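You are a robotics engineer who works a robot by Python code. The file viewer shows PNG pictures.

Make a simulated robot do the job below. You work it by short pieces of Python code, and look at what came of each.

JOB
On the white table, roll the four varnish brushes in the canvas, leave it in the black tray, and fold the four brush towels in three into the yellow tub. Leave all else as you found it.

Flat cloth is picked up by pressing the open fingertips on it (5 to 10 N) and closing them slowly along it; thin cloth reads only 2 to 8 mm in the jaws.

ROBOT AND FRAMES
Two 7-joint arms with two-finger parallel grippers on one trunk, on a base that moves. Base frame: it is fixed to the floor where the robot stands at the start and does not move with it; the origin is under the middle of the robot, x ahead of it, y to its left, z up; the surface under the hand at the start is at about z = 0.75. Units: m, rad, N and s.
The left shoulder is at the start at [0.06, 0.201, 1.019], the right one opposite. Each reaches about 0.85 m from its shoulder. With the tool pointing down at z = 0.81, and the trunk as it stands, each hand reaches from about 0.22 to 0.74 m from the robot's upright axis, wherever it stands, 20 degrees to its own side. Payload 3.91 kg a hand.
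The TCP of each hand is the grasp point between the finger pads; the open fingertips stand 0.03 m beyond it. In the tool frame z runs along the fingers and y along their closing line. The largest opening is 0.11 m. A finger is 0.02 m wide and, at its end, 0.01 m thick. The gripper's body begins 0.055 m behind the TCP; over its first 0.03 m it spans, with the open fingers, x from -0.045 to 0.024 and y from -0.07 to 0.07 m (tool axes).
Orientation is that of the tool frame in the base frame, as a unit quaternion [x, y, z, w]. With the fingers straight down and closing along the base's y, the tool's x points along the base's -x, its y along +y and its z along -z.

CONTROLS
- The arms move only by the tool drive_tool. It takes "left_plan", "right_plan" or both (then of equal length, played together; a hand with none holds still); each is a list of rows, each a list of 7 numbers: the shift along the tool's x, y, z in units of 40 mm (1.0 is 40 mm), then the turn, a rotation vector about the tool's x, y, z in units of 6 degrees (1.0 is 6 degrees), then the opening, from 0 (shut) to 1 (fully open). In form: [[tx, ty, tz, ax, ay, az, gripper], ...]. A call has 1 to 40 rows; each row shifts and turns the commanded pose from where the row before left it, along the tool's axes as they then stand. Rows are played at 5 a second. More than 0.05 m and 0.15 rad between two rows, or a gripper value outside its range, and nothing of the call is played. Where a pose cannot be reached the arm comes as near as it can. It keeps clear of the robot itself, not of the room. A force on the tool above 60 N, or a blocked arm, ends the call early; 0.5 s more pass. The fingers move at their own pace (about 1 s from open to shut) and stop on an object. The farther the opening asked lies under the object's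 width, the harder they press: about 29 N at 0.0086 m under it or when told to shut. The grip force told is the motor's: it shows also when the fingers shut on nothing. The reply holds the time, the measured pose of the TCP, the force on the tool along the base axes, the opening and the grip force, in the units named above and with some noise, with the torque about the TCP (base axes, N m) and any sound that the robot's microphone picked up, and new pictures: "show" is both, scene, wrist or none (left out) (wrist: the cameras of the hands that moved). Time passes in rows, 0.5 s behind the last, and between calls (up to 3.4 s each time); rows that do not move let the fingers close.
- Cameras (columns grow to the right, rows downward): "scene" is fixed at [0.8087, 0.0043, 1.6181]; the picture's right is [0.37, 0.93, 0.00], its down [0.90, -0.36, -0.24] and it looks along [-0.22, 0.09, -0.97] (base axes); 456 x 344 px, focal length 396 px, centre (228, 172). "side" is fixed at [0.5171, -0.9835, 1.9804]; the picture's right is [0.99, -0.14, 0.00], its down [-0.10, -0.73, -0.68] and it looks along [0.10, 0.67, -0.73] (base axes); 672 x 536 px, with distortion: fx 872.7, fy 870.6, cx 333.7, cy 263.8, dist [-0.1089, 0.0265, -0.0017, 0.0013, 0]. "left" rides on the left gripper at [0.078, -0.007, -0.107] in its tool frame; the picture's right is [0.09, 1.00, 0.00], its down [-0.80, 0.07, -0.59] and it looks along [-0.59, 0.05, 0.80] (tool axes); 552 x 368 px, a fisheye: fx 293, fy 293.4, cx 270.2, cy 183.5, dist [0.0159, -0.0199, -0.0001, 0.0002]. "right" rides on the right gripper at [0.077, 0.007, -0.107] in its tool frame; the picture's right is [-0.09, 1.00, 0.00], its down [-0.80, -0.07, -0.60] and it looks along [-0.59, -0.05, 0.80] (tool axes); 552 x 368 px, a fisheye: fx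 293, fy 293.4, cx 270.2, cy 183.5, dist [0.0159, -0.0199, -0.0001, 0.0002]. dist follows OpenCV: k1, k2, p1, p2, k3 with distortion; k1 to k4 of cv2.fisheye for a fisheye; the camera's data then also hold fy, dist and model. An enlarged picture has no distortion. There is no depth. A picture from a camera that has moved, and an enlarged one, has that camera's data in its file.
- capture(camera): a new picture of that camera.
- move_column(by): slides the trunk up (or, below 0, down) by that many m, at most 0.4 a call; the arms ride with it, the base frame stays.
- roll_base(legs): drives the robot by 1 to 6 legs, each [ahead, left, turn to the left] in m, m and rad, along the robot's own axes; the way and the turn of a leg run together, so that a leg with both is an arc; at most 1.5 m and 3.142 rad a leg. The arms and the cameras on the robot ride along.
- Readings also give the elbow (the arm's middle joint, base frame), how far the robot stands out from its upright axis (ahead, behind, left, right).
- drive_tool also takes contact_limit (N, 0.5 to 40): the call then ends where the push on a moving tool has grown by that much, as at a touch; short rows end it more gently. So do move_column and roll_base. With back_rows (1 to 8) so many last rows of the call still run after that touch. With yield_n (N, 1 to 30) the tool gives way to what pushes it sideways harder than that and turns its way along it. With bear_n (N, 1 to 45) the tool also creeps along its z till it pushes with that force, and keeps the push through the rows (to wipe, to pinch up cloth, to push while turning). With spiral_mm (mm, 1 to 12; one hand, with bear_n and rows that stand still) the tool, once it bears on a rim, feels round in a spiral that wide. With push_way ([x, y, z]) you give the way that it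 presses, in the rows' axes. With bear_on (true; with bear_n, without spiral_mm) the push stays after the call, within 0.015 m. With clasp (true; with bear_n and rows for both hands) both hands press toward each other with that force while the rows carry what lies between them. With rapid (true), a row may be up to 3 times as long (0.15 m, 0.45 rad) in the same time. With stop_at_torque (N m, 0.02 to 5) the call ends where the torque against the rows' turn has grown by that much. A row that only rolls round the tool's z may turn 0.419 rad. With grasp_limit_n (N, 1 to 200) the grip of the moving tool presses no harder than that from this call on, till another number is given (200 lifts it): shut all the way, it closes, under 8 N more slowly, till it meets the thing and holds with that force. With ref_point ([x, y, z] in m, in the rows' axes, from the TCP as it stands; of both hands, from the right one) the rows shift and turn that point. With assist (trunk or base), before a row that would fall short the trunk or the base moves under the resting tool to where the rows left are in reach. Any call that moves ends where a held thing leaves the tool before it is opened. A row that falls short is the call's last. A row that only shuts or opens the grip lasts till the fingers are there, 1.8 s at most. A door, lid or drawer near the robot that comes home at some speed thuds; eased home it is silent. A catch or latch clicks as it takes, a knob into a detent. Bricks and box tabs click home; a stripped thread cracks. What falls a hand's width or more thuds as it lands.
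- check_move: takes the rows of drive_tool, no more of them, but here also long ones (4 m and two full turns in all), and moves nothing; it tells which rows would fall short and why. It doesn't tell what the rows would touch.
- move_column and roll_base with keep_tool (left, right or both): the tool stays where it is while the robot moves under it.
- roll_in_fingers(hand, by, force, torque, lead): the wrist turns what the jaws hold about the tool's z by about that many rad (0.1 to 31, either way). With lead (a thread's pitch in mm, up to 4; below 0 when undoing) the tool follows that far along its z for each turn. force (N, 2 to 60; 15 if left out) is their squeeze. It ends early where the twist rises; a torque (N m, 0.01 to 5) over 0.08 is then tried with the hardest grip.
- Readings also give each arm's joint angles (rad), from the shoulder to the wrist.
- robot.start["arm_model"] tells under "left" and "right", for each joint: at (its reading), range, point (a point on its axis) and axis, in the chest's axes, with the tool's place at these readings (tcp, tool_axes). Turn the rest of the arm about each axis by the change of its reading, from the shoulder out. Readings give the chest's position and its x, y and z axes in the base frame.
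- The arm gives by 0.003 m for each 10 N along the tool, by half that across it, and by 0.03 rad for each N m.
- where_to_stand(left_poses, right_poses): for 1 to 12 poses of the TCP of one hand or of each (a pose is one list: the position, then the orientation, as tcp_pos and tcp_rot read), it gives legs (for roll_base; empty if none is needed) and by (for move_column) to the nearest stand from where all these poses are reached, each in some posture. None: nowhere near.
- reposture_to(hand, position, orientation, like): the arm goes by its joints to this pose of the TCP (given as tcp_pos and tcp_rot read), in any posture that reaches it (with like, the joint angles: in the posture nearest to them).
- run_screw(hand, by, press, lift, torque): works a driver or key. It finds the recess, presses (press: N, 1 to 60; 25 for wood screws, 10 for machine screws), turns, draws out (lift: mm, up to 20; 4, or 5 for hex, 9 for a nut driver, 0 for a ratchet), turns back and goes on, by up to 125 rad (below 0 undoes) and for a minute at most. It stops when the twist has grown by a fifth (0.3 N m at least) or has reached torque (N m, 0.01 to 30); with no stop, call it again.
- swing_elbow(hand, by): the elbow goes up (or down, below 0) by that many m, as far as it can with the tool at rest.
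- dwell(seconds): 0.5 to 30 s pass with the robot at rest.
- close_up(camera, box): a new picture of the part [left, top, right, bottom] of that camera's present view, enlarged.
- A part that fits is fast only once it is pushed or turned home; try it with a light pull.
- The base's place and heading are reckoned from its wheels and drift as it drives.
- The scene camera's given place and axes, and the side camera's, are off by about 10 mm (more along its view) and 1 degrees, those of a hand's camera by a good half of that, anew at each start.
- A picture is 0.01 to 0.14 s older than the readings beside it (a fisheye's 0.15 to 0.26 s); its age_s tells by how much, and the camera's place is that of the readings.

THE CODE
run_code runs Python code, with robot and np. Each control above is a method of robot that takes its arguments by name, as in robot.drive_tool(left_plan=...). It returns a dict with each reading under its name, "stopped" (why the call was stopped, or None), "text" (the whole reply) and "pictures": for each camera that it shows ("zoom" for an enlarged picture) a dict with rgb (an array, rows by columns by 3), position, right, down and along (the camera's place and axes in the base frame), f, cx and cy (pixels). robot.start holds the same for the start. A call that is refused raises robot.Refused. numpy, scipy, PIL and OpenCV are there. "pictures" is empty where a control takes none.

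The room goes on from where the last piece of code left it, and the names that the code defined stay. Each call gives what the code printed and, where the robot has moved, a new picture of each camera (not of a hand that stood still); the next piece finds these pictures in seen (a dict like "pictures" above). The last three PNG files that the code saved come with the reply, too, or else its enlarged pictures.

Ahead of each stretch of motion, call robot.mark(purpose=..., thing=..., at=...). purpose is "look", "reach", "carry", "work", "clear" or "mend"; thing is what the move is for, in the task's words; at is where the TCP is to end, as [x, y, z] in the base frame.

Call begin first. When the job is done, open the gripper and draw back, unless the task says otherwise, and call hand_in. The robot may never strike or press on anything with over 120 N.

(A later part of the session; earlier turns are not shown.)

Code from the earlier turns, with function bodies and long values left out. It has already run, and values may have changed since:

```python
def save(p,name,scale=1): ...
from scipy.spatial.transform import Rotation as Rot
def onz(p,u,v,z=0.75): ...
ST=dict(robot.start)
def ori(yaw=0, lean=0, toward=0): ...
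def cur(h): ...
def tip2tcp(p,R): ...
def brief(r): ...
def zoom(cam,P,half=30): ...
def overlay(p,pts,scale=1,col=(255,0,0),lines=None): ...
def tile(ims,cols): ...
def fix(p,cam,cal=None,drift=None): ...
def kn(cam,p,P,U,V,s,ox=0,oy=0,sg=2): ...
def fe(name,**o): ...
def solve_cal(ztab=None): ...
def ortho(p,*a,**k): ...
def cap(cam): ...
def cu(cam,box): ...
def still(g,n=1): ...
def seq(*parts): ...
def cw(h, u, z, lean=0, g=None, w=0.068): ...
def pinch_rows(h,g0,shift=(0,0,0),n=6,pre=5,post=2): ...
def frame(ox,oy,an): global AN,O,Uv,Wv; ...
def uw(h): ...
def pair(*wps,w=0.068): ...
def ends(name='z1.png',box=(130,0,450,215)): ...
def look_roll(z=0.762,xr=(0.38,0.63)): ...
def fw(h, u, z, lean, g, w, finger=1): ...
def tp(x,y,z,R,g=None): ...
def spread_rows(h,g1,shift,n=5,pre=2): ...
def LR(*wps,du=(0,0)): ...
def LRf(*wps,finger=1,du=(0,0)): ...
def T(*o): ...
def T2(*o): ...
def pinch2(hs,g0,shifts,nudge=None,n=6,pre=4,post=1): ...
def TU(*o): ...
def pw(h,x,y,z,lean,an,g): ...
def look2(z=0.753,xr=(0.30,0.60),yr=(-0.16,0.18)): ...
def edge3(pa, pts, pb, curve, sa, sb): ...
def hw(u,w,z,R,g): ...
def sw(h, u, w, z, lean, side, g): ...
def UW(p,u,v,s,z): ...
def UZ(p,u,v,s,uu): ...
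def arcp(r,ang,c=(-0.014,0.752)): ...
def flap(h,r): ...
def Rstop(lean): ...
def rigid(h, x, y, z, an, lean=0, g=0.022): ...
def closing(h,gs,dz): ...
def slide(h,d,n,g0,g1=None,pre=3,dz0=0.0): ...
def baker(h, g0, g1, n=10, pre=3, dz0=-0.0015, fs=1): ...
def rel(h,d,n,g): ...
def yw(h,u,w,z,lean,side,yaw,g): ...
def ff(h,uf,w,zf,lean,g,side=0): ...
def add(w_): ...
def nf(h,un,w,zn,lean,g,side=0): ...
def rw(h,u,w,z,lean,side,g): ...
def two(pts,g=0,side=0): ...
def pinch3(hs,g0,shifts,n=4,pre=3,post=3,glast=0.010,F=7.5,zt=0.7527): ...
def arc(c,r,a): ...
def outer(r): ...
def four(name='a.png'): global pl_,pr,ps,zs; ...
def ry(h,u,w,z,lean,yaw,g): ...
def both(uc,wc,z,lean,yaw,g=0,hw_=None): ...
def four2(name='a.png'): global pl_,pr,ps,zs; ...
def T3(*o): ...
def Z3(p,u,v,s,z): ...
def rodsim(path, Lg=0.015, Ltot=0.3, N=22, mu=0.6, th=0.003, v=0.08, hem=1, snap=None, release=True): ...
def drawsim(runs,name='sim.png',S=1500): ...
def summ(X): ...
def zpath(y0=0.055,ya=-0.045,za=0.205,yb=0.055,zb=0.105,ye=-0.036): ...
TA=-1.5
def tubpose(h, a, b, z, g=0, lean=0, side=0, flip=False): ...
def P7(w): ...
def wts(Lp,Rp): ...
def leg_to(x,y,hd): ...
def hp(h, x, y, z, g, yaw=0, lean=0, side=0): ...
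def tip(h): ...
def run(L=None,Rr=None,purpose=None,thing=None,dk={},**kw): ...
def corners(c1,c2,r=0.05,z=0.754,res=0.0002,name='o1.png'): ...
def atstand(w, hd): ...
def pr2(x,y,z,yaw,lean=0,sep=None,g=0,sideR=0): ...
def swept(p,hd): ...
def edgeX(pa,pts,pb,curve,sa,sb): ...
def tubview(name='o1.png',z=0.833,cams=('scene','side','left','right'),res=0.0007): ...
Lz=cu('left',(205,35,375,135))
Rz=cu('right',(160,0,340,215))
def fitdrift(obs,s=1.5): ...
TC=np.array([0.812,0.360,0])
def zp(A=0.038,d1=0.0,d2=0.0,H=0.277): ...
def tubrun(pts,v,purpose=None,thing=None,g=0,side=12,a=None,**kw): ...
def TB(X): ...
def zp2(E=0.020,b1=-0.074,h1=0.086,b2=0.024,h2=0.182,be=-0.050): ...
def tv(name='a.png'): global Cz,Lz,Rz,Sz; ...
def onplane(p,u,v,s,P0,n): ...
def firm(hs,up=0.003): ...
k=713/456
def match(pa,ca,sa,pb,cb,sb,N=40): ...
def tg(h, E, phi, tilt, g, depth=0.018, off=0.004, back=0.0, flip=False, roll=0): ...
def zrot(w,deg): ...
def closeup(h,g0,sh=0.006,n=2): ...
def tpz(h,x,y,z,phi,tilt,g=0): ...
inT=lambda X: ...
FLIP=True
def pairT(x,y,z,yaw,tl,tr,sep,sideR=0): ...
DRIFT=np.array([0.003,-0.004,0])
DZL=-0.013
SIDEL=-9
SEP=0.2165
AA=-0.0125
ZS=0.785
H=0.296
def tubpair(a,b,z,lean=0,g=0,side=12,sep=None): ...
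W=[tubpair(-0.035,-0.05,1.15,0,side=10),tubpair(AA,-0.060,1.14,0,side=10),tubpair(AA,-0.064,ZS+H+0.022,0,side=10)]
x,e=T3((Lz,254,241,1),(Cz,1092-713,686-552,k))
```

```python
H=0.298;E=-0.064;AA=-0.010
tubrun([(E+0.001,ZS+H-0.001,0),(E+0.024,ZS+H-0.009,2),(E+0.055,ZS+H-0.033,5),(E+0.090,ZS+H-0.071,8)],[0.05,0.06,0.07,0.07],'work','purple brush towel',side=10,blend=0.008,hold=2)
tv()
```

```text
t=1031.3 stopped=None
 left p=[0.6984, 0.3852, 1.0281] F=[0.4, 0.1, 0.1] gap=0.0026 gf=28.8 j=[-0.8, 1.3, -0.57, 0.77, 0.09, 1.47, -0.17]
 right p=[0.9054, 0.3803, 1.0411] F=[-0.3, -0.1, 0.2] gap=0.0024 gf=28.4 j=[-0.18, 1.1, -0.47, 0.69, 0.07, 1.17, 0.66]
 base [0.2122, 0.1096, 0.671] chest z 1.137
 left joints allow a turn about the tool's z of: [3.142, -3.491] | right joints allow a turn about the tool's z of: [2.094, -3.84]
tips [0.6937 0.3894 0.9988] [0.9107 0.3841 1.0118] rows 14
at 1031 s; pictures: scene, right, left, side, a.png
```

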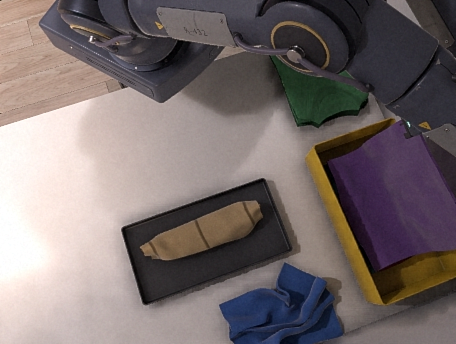

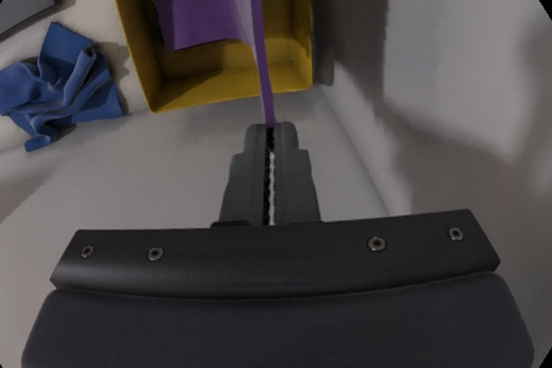

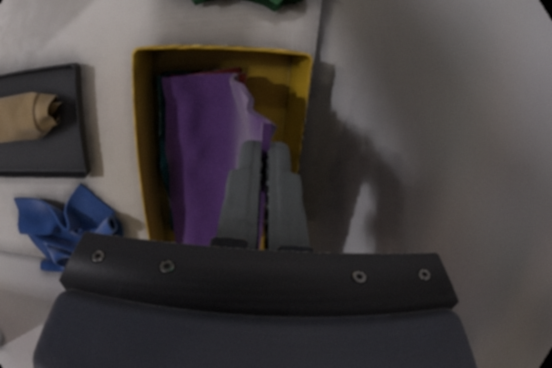

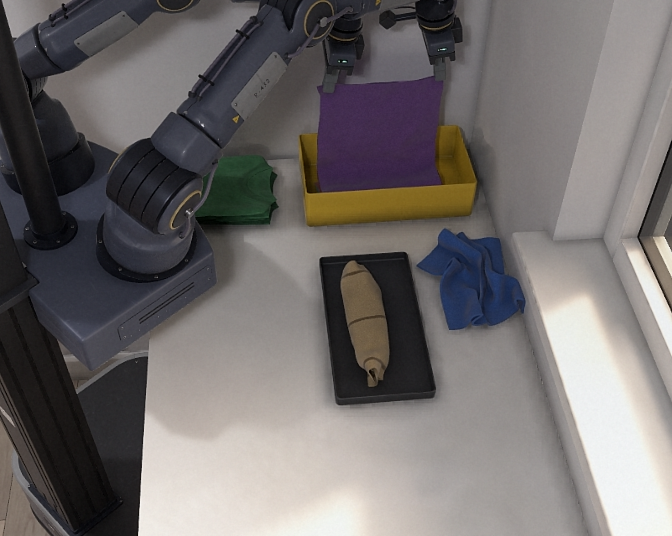

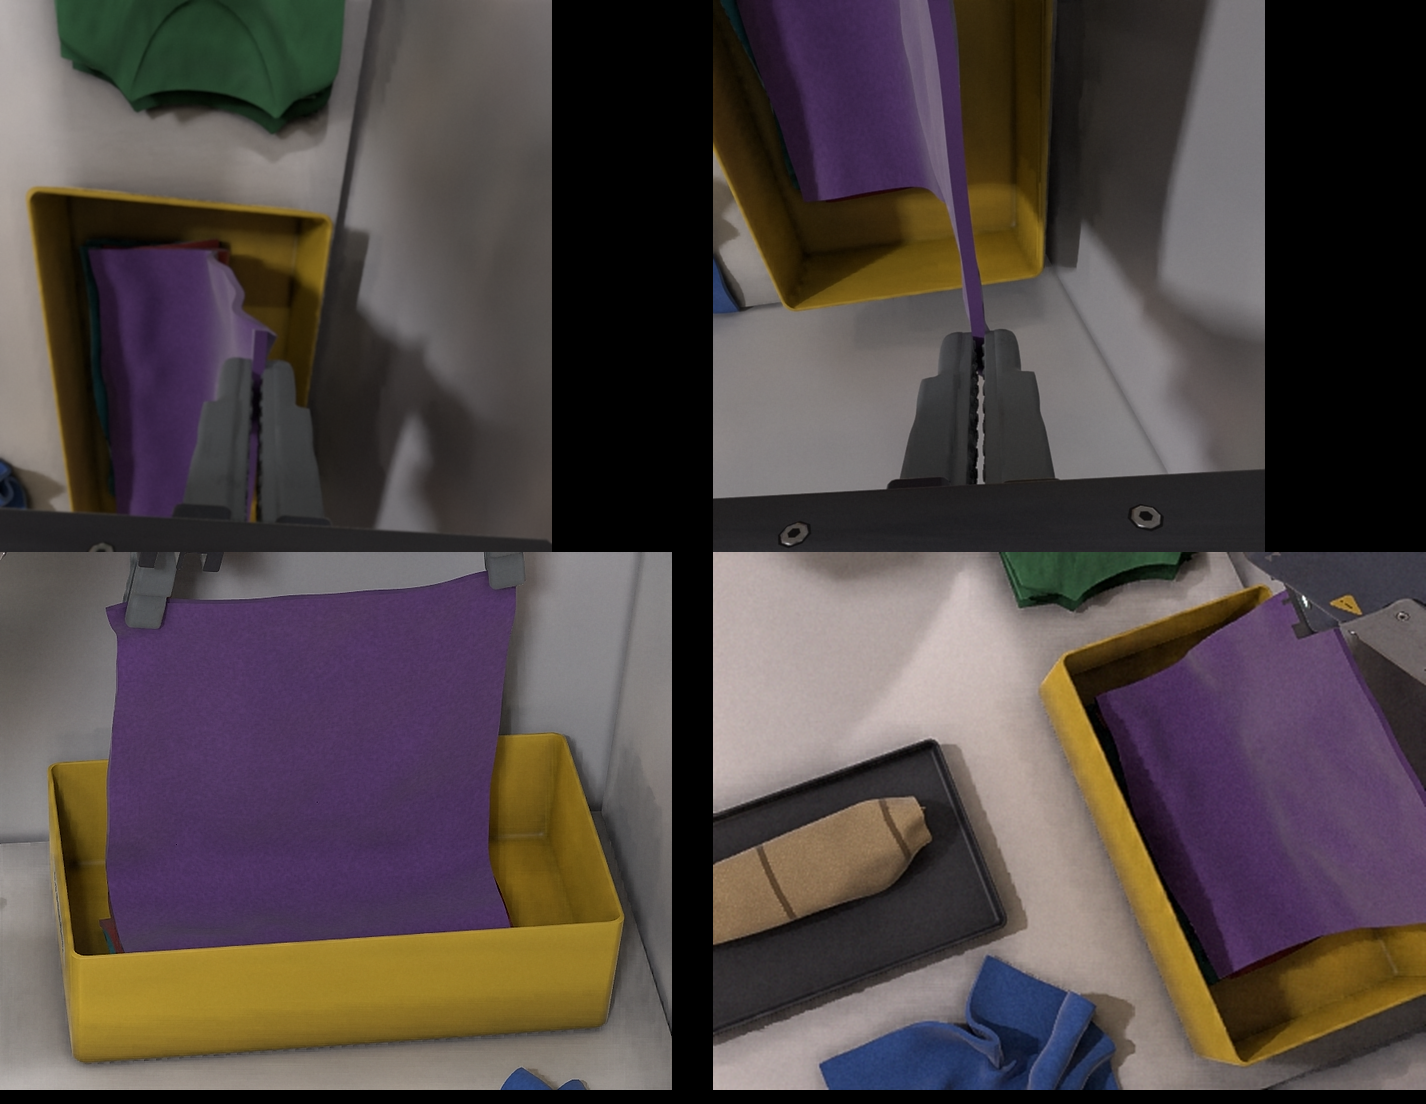

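```python
import inspect
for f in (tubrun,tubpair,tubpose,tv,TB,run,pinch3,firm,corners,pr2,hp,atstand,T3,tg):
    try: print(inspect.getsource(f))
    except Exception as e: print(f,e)
print(FLIP,SEP,DZL,SIDEL,AA,ZS,H,E,DRIFT)
tv()
brief()
```

```text
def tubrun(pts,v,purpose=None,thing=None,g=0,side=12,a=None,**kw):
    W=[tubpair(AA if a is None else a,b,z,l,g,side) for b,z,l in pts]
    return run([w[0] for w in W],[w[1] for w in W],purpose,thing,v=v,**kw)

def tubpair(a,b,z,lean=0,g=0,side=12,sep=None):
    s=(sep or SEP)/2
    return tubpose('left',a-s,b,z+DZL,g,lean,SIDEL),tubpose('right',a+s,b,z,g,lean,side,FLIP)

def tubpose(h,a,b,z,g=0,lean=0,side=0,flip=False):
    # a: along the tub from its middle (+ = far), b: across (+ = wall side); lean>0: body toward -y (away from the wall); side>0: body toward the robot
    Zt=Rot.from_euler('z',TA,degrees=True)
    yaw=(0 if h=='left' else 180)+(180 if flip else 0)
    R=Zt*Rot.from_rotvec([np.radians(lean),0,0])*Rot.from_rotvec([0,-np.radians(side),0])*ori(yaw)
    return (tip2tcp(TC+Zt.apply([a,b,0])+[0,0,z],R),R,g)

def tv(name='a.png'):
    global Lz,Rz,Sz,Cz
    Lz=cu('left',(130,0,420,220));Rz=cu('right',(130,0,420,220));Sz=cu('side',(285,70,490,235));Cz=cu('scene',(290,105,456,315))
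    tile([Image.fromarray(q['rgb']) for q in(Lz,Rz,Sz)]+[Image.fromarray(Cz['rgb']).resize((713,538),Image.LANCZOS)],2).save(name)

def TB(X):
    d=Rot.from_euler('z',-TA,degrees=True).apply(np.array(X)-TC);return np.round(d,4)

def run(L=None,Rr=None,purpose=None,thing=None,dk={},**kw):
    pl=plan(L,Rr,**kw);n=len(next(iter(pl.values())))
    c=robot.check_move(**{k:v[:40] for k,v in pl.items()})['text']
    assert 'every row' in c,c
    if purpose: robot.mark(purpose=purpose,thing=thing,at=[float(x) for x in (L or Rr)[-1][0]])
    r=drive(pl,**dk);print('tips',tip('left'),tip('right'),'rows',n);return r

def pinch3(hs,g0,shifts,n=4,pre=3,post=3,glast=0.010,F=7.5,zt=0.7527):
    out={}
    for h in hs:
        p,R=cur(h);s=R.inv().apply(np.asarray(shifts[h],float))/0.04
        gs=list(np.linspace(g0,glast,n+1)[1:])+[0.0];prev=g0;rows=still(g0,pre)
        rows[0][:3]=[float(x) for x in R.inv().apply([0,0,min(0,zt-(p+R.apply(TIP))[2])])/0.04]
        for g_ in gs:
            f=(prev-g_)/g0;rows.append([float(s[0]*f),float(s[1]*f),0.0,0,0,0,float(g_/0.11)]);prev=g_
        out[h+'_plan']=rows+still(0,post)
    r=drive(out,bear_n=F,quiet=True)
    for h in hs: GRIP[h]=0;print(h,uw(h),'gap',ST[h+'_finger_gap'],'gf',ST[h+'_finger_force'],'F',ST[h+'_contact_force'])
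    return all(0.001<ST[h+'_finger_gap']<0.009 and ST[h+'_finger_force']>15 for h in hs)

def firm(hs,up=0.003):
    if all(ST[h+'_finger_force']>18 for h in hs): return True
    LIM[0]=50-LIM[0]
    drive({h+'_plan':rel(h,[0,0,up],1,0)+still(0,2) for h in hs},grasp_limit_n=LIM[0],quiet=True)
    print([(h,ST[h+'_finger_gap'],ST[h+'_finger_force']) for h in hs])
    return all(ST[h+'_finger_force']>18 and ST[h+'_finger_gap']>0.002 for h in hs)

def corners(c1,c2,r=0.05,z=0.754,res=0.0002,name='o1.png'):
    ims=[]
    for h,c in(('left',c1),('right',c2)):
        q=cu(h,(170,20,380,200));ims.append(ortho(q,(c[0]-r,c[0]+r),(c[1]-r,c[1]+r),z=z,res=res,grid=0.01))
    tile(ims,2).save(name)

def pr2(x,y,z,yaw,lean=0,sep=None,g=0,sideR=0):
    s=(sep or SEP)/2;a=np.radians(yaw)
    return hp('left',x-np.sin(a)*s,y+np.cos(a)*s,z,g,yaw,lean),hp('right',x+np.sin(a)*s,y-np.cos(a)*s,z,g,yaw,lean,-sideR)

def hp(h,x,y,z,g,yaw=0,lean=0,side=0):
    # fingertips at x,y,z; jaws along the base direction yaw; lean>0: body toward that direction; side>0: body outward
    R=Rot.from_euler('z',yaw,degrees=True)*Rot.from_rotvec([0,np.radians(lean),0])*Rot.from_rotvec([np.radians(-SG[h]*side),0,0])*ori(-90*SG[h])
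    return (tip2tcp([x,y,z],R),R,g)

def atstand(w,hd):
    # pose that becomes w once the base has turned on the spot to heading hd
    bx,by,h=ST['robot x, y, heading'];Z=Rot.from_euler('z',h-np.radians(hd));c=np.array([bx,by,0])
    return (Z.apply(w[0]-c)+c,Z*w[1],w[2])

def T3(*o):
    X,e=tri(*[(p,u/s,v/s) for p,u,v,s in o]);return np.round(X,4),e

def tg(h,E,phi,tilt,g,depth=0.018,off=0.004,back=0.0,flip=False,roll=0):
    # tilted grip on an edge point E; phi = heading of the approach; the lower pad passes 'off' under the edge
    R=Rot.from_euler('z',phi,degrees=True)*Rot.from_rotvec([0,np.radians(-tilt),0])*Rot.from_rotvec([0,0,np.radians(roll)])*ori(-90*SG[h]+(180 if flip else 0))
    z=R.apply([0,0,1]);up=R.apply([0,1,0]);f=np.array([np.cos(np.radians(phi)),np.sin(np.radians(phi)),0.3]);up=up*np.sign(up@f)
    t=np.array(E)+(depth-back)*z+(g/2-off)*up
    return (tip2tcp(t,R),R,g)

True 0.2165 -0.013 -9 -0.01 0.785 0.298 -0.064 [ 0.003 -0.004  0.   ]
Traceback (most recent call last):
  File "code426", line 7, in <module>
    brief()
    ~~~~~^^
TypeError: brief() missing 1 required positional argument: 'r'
at 1032 s; pictures: a.png
```

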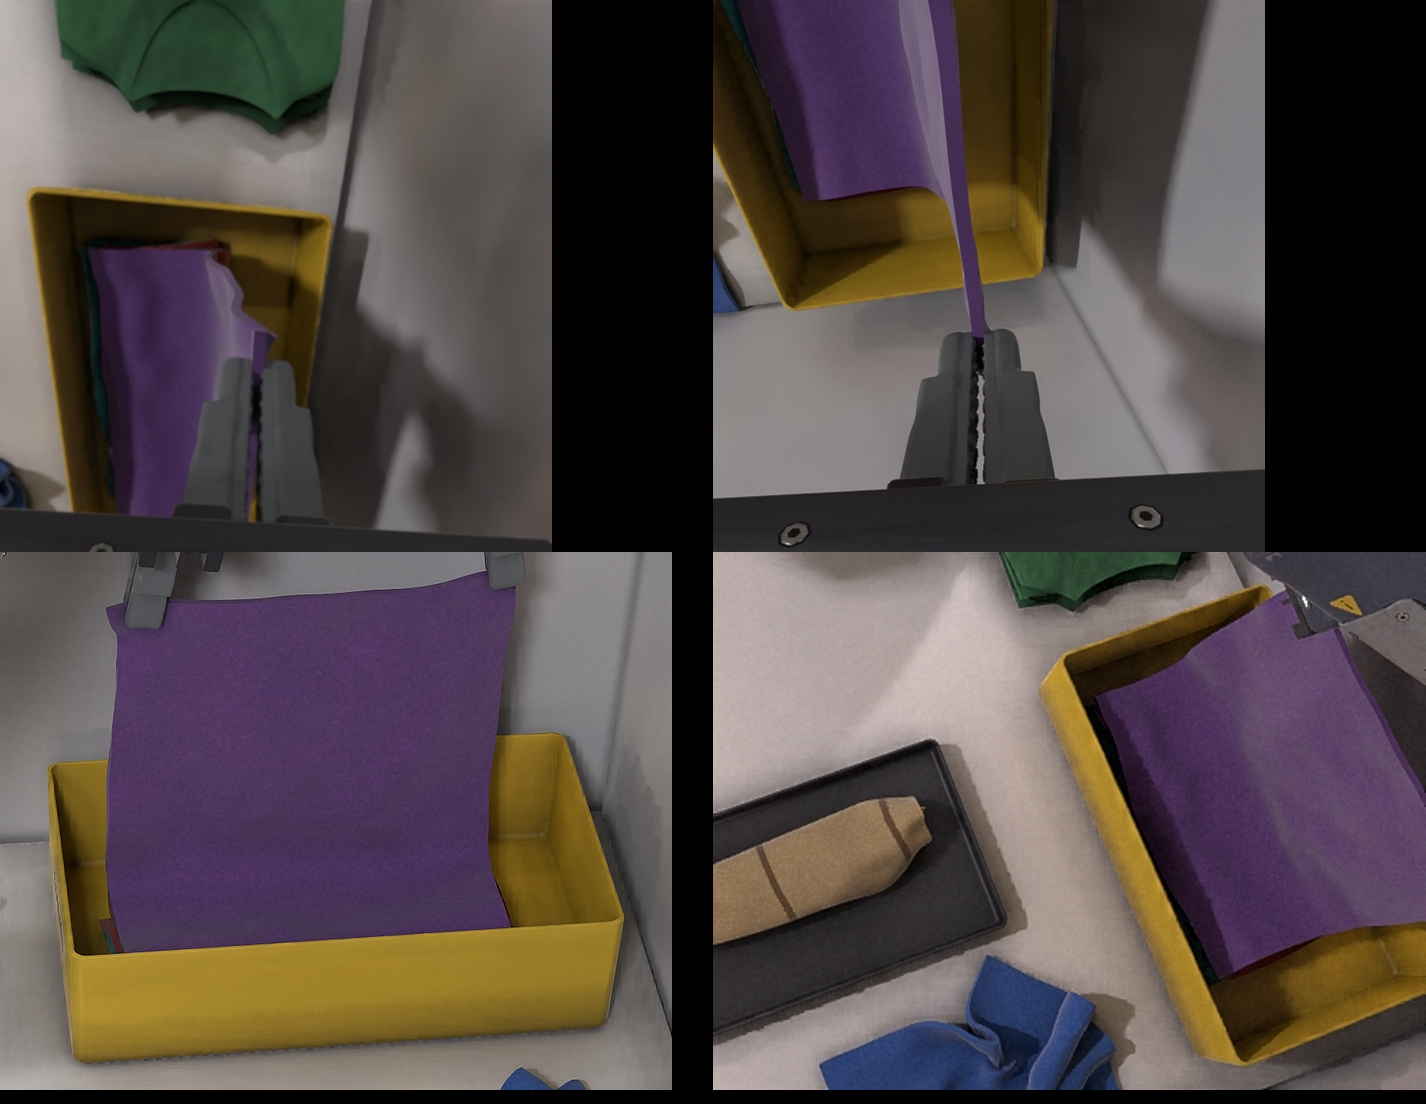

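```python
k=713/456
X,e=T3((Lz,90,250,1),(Cz,1097-713,697-552,k));print(TB(X),e)
X,e=T3((Rz,805-713,198,1),(Cz,1225-713,975-552,k));print(TB(X),e)
X,e=T3((Rz,935-713,188,1),(Cz,1335-713,931-552,k));print(TB(X),e)
print(TB(tip('left')),TB(tip('right')))
print(TC)
```

```text
[-0.136  -0.0679  0.8034] [0.3, 0.2]
[ 0.1051 -0.064   0.799 ] [1.6, 0.8]
[0.1035 0.0246 0.8178] [0.1, 0.1]
[-0.119   0.0263  0.9988] [0.098  0.0267 1.0118]
[0.812 0.36  0.   ]
at 1032 s; pictures: none, as the robot has not moved
```

```python
r=tubrun([(E+0.092,ZS+H-0.087,8),(E+0.079,ZS+H-0.100,6),(E+0.051,ZS+H-0.121,3),(E-0.002,ZS+H-0.172,0)],0.08,'work','purple brush towel',side=10,blend=0.02)
tv()
```

```text
t=1034.7 stopped=None
 left p=[0.6969, 0.2961, 0.9266] F=[-0.3, 0.2, 0.3] gap=0.0026 gf=29.8 j=[-0.85, 1.44, -0.48, 0.85, 0.22, 1.28, -0.1]
 right p=[0.9033, 0.2913, 0.9398] F=[0.0, 0.0, 0.2] gap=0.0024 gf=29.0 j=[-0.13, 1.08, -0.51, 1.02, 0.01, 0.9, 0.58]
 base [0.2123, 0.1096, 0.671] chest z 1.137
 left joints allow a turn about the tool's z of: [3.142, -3.316] | right joints allow a turn about the tool's z of: [2.443, -4.014]
tips [0.6922 0.2963 0.897 ] [0.9084 0.2913 0.9102] rows 10
at 1035 s; pictures: scene, right, left, side, a.png
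```

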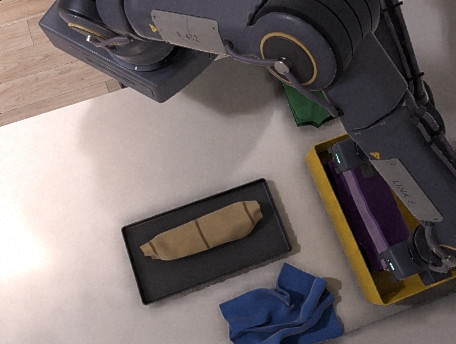

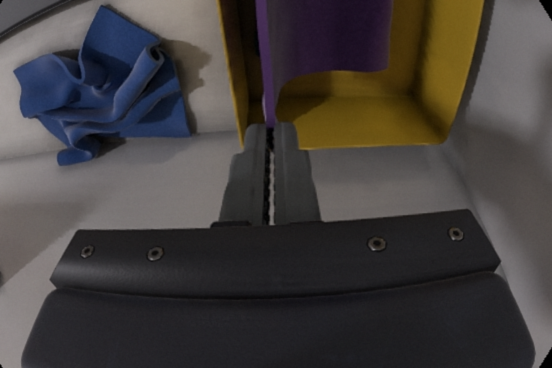

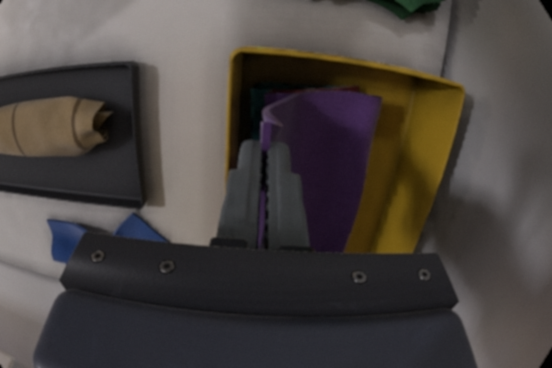

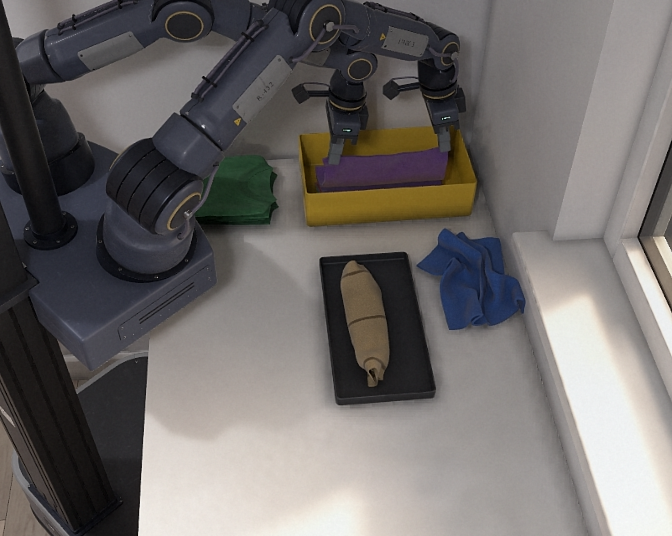

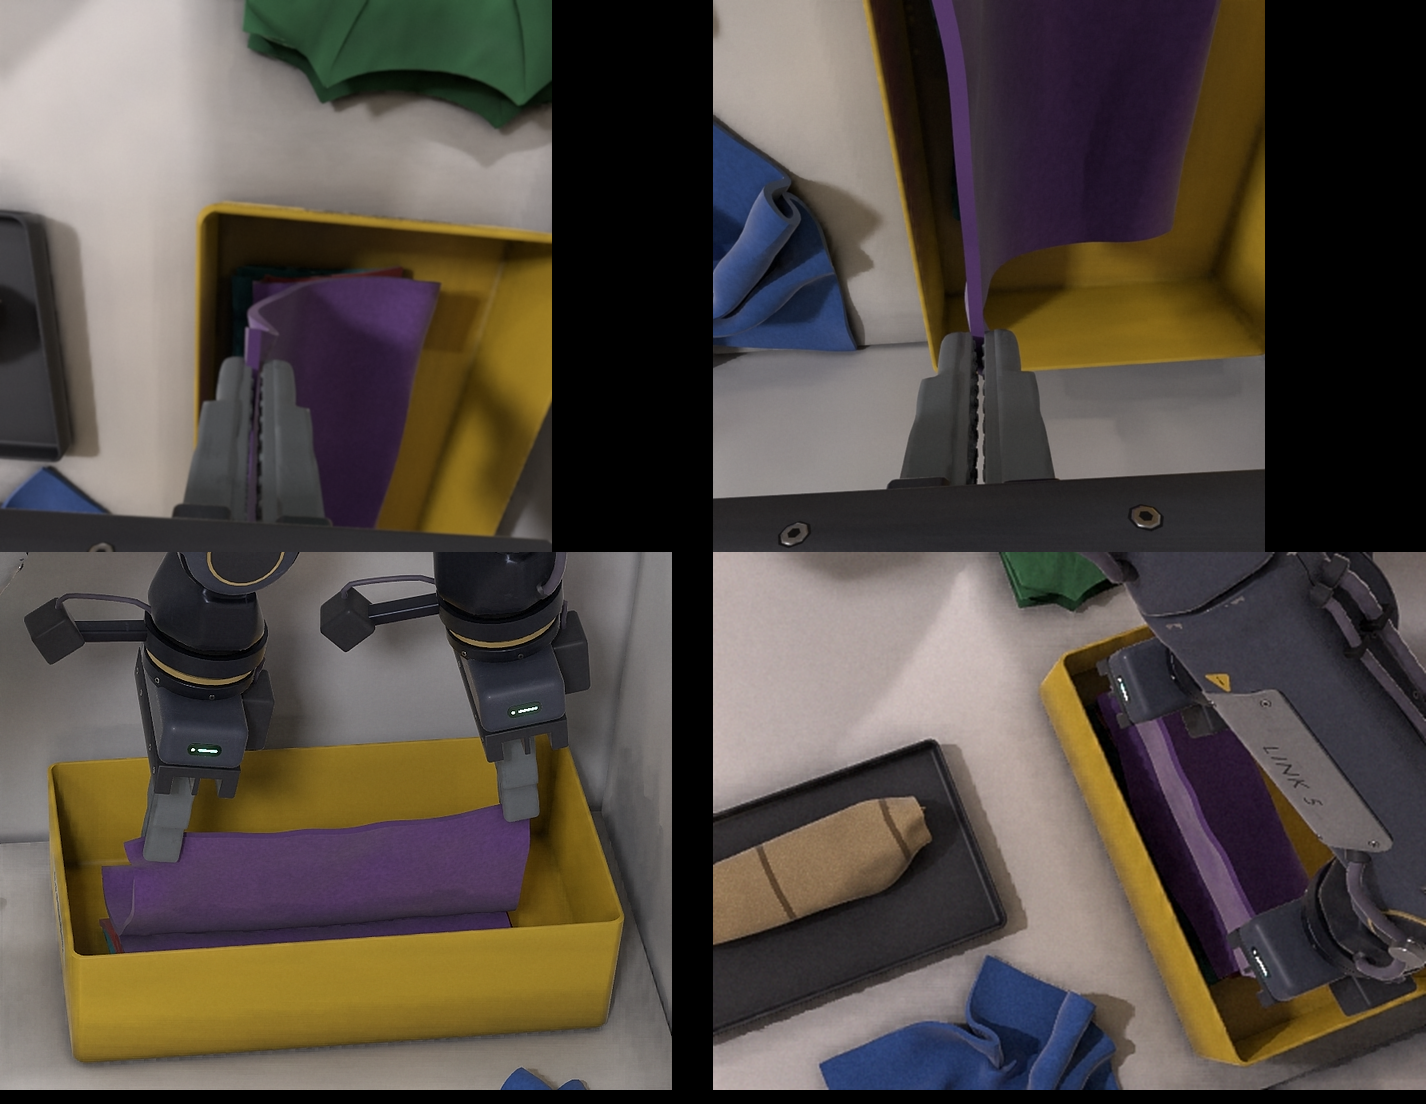

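```python
X,e=T3((Lz,440,283,1),(Sz,103,868-552,1));print('fold1 near',TB(X),e)
X,e=T3((Lz,253,282,1),(Cz,1097-713,697-552,k));print('free near',TB(X),e)
for z in(0.81,0.82,0.83):print(z,TB(onz(Rz,1173-713,232,z)))
X,e=T3((Lz,262,305,1),(Sz,128,935-552,1));print('bend near',TB(X),e)
X,e=T3((Lz,247,328,1),(Sz,124,843-552,1));print('top corner near',TB(X),e)
print(TB(tip('left')),TB(tip('right')))
```

```text
fold1 near [-0.1417  0.0333  0.797 ] [2.8, 2.3]
free near [-0.1365 -0.0692  0.8049] [2.6, 1.1]
0.81 [0.1057 0.0329 0.81  ]
0.82 [0.1011 0.0286 0.82  ]
0.83 [0.0965 0.0244 0.83  ]
bend near [-0.1323 -0.0652  0.8269] [3.4, 2.7]
top corner near [-0.138  -0.071   0.9035] [5.6, 3.1]
[-0.1181 -0.0668  0.897 ] [ 0.0982 -0.0662  0.9102]
at 1035 s; pictures: none, as the robot has not moved
```

```python
s=SEP/2
ptsR=[(-0.071,0.897,0),(-0.059,0.884,0),(-0.024,0.856,3),(0.023,0.819,7)]
ptsL=[(-0.071,0.884,0),(-0.060,0.872,0),(-0.029,0.847,3),(0.012,0.815,7)]
L=[tubpose('left',AA-s,b,z,0,l,SIDEL) for b,z,l in ptsL]
Rr=[tubpose('right',AA+s,b,z,0,l,10,True) for b,z,l in ptsR]
r=run(L,Rr,'work','purple brush towel',v=0.07,blend=0.02)
tv()
```

```text
t=1038.2 stopped=None
 left p=[0.6982, 0.3724, 0.8447] F=[0.2, 0.0, -0.1] gap=0.0026 gf=28.9 j=[-0.73, 1.59, -0.54, 0.79, 0.15, 1.15, -0.13]
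 right p=[0.9056, 0.3769, 0.8486] F=[-0.3, -0.2, 0.1] gap=0.0024 gf=28.9 j=[-0.07, 1.38, -0.44, 0.72, 0.07, 0.84, 0.66]
 base [0.2122, 0.1096, 0.671] chest z 1.137
 left joints allow a turn about the tool's z of: [3.142, -3.316] | right joints allow a turn about the tool's z of: [2.443, -4.014]
tips [0.6937 0.376  0.8153] [0.911  0.3801 0.8193] rows 11
at 1038 s; pictures: scene, right, left, side, a.png
```

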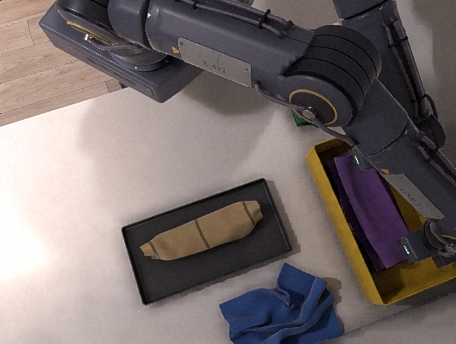

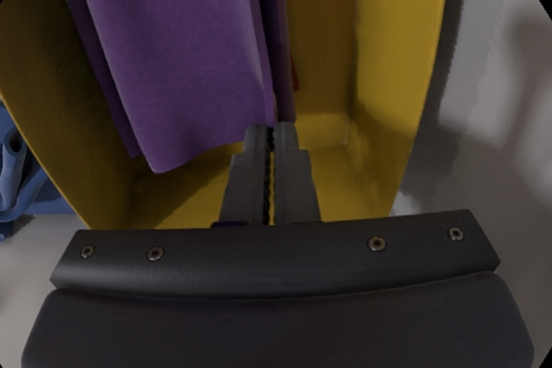

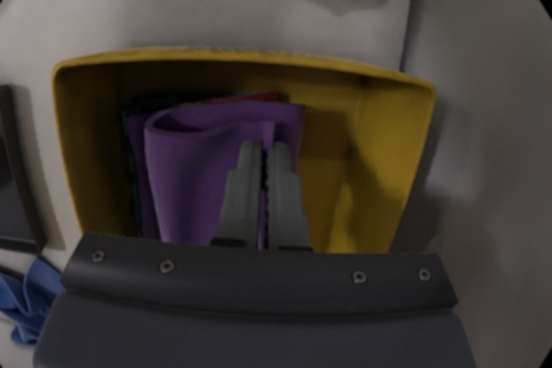

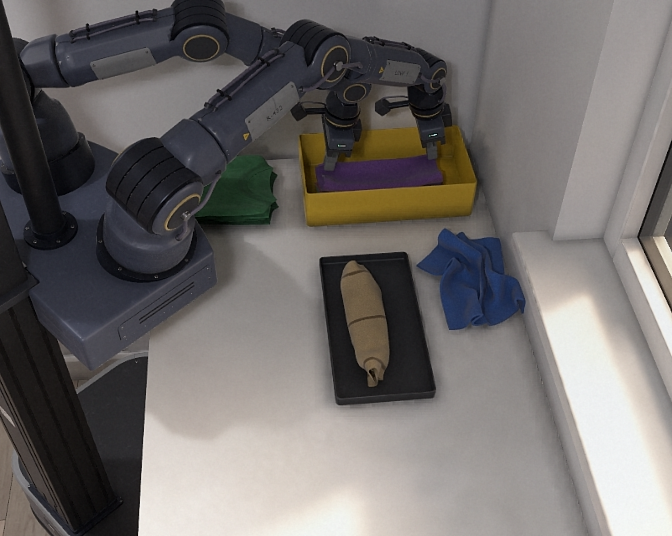

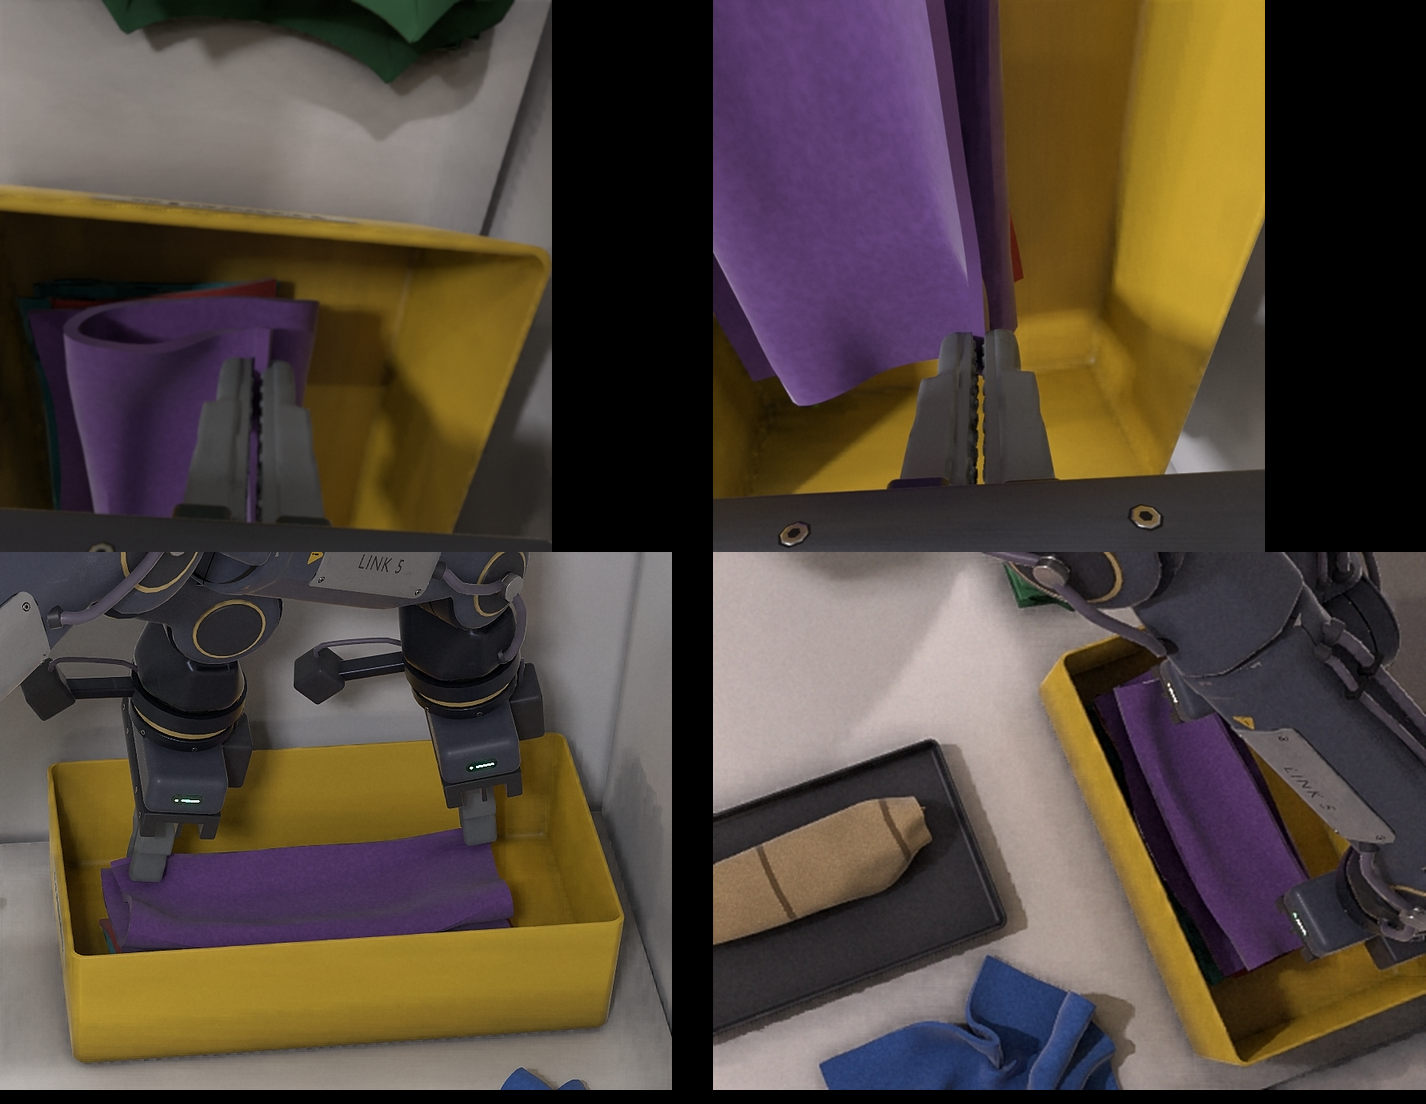

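```python
X,e=T3((Lz,66,332,1),(Sz,125,915-552,1),(Cz,1114-713,686-552,k));print('fold2 near',TB(X),e)
X,e=T3((Lz,28,309,1),(Cz,1097-713,697-552,k));print('free near',TB(X),e)
X,e=T3((Rz,795-713,403,1),(Cz,1262-713,968-552,k));print('fold2 far',TB(X),e)
X,e=T3((Rz,753-713,380,1),(Cz,1225-713,975-552,k));print('free far',TB(X),e)
X,e=T3((Lz,318,302,1),(Sz,103,868-552,1));print('fold1 near',TB(X),e)
X,e=T3((Lz,253,328,1),(Sz,116,860-552,1));print('top corner near',TB(X),e)
print(TB(tip('left')),TB(tip('right')))
```

```text
fold2 near [-0.1358 -0.0519  0.825 ] [12.1, 7.9, 5.1]
free near [-0.137  -0.067   0.8003] [2.2, 0.5]
fold2 far [ 0.1073 -0.0434  0.82  ] [5.1, 1.6]
free far [ 0.1062 -0.064   0.8014] [1.9, 0.6]
fold1 near [-0.1418  0.0382  0.7923] [5.5, 3.3]
top corner near [-0.1371  0.0099  0.8216] [10.6, 5.4]
[-0.1187  0.0129  0.8153] [0.0984 0.0227 0.8193]
at 1038 s; pictures: none, as the robot has not moved
```

```python
L=[tubpose('left',AA-s,0.018,0.815,0.036,8,SIDEL)]
Rr=[tubpose('right',AA+s,0.028,0.818,0.036,8,10,True)]
r=run(L,Rr,'clear','purple brush towel',v=0.03,gv=0.06,hold=2)
tv()
```

```text
t=1039.4 stopped=None
 left p=[0.6993, 0.3766, 0.8448] F=[-0.3, 0.1, -0.1] gap=0.0356 gf=0.1 j=[-0.73, 1.59, -0.55, 0.78, 0.14, 1.16, -0.12]
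 right p=[0.9061, 0.3814, 0.8472] F=[-0.1, -0.2, 0.0] gap=0.0356 gf=0.0 j=[-0.06, 1.38, -0.42, 0.72, 0.08, 0.82, 0.65]
 base [0.2122, 0.1096, 0.671] chest z 1.137
 left joints allow a turn about the tool's z of: [3.142, -3.316] | right joints allow a turn about the tool's z of: [2.443, -4.014]
tips [0.6948 0.3809 0.8154] [0.9114 0.3855 0.818 ] rows 6
at 1039 s; pictures: scene, right, left, side, a.png
```

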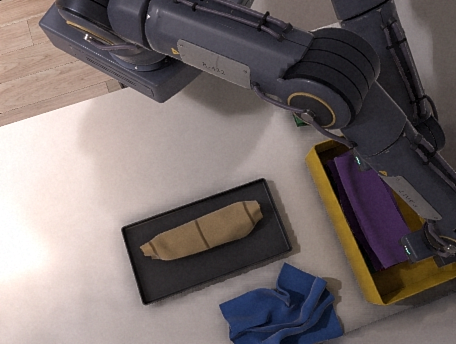

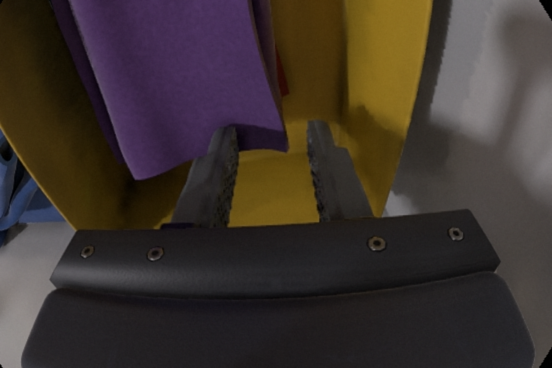

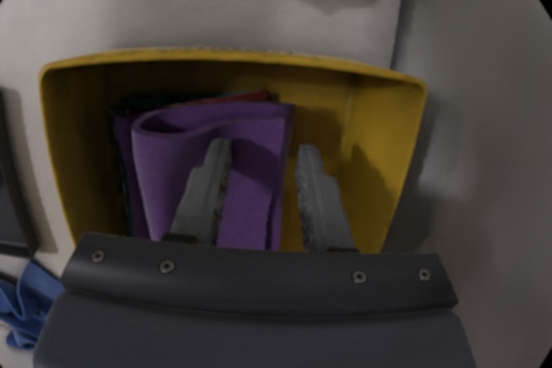

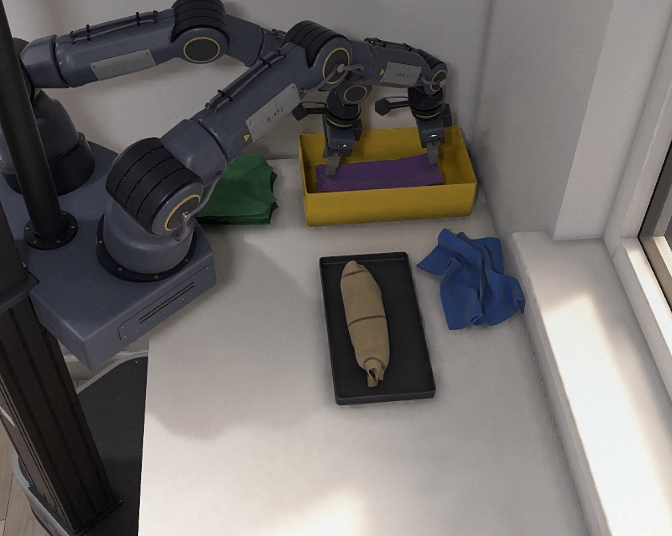

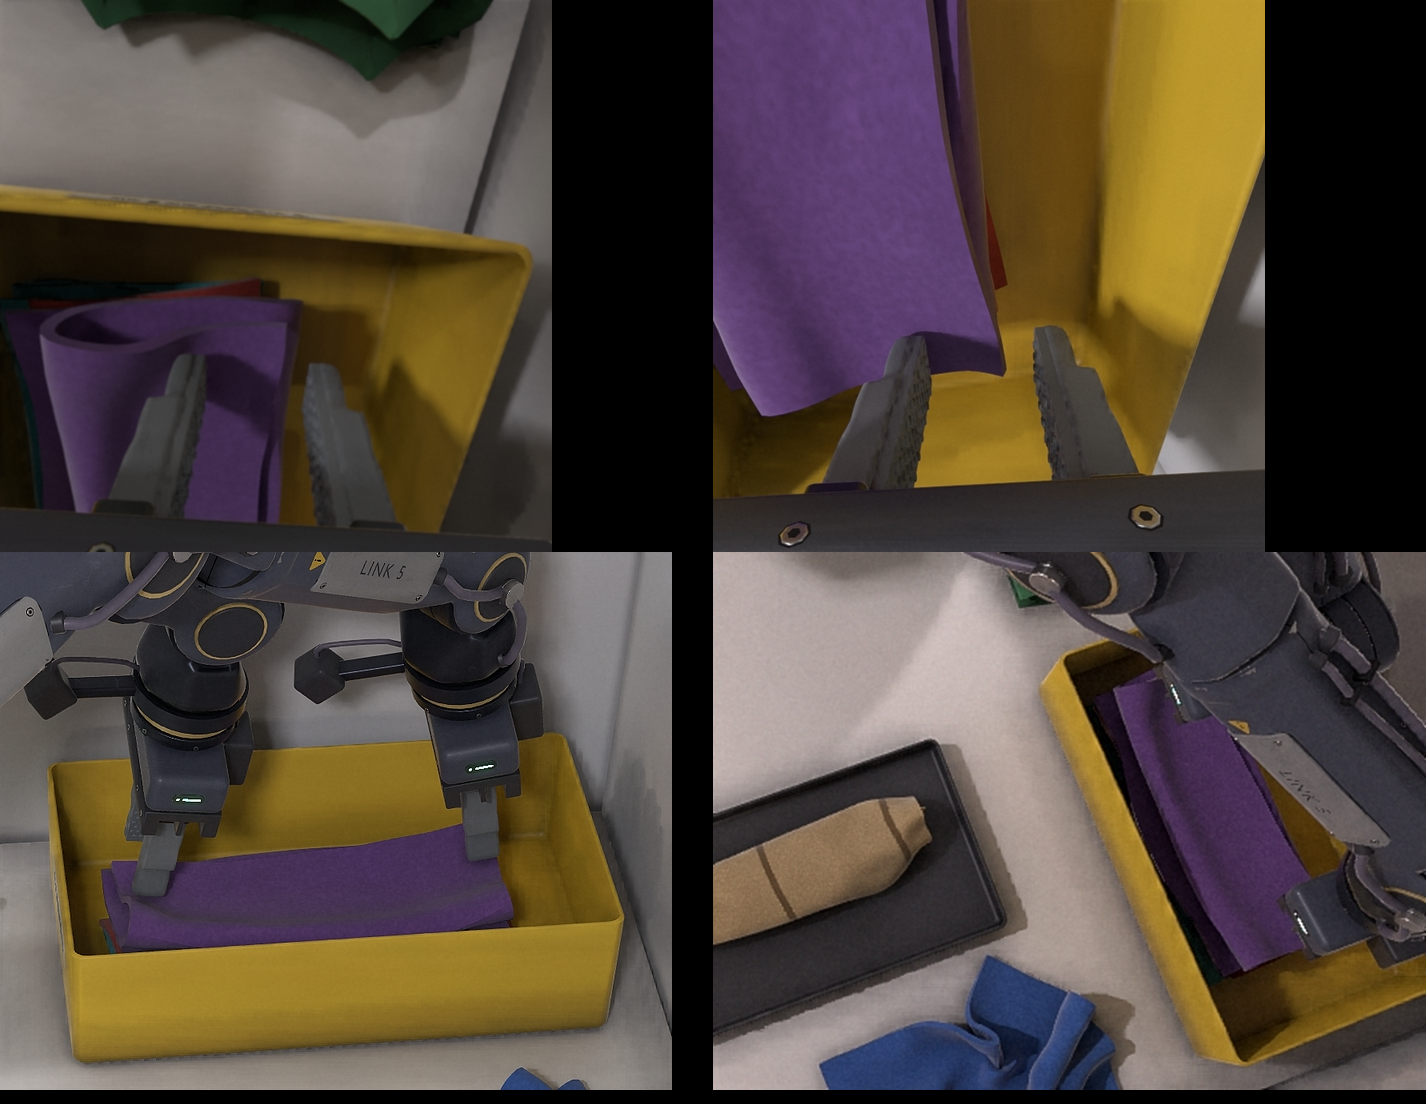

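```python
def tubp(h,a,b,z,yaw,g=0.036,lean=0,side=0):
    Zt=Rot.from_euler('z',TA,degrees=True)
    R=Zt*Rot.from_rotvec([np.radians(lean),0,0])*Rot.from_rotvec([0,-np.radians(side),0])*ori(yaw)
    return (tip2tcp(TC+Zt.apply([a,b,0])+[0,0,z],R),R,g)
L=[tubp('left',AA-s,0.012,0.868,0,lean=8,side=-7),tubp('left',-0.16,-0.035,0.905,-3,lean=3,side=-3),tubp('left',-0.175,-0.045,0.905,-7)]
Rr=[tubp('right',AA+s,0.022,0.870,0,lean=8,side=10),tubp('right',0.05,-0.06,0.905,55,lean=3,side=8),tubp('right',0.035,-0.085,0.905,128,side=5)]
r=run(L,Rr,'clear','purple brush towel',v=0.16,w=0.7,blend=0.03)
tv()
```

```text
t=1043.6 stopped=None
 left p=[0.6359, 0.3188, 0.9353] F=[0.2, 0.7, 0.1] gap=0.0356 gf=0.0 j=[-0.91, 1.17, -0.46, 1.39, 0.19, 0.87, -0.3]
 right p=[0.8425, 0.274, 0.9355] F=[0.1, -0.2, 0.1] gap=0.0356 gf=0.0 j=[0.07, 0.92, -0.04, 1.28, -0.48, 0.89, -1.34]
 base [0.2122, 0.1096, 0.671] chest z 1.137
 left joints allow a turn about the tool's z of: [3.316, -3.84] | right joints allow a turn about the tool's z of: [4.712, -1.92]
tips [0.6358 0.3189 0.9053] [0.8451 0.274  0.9056] rows 19
at 1044 s; pictures: scene, right, left, side, a.png
```

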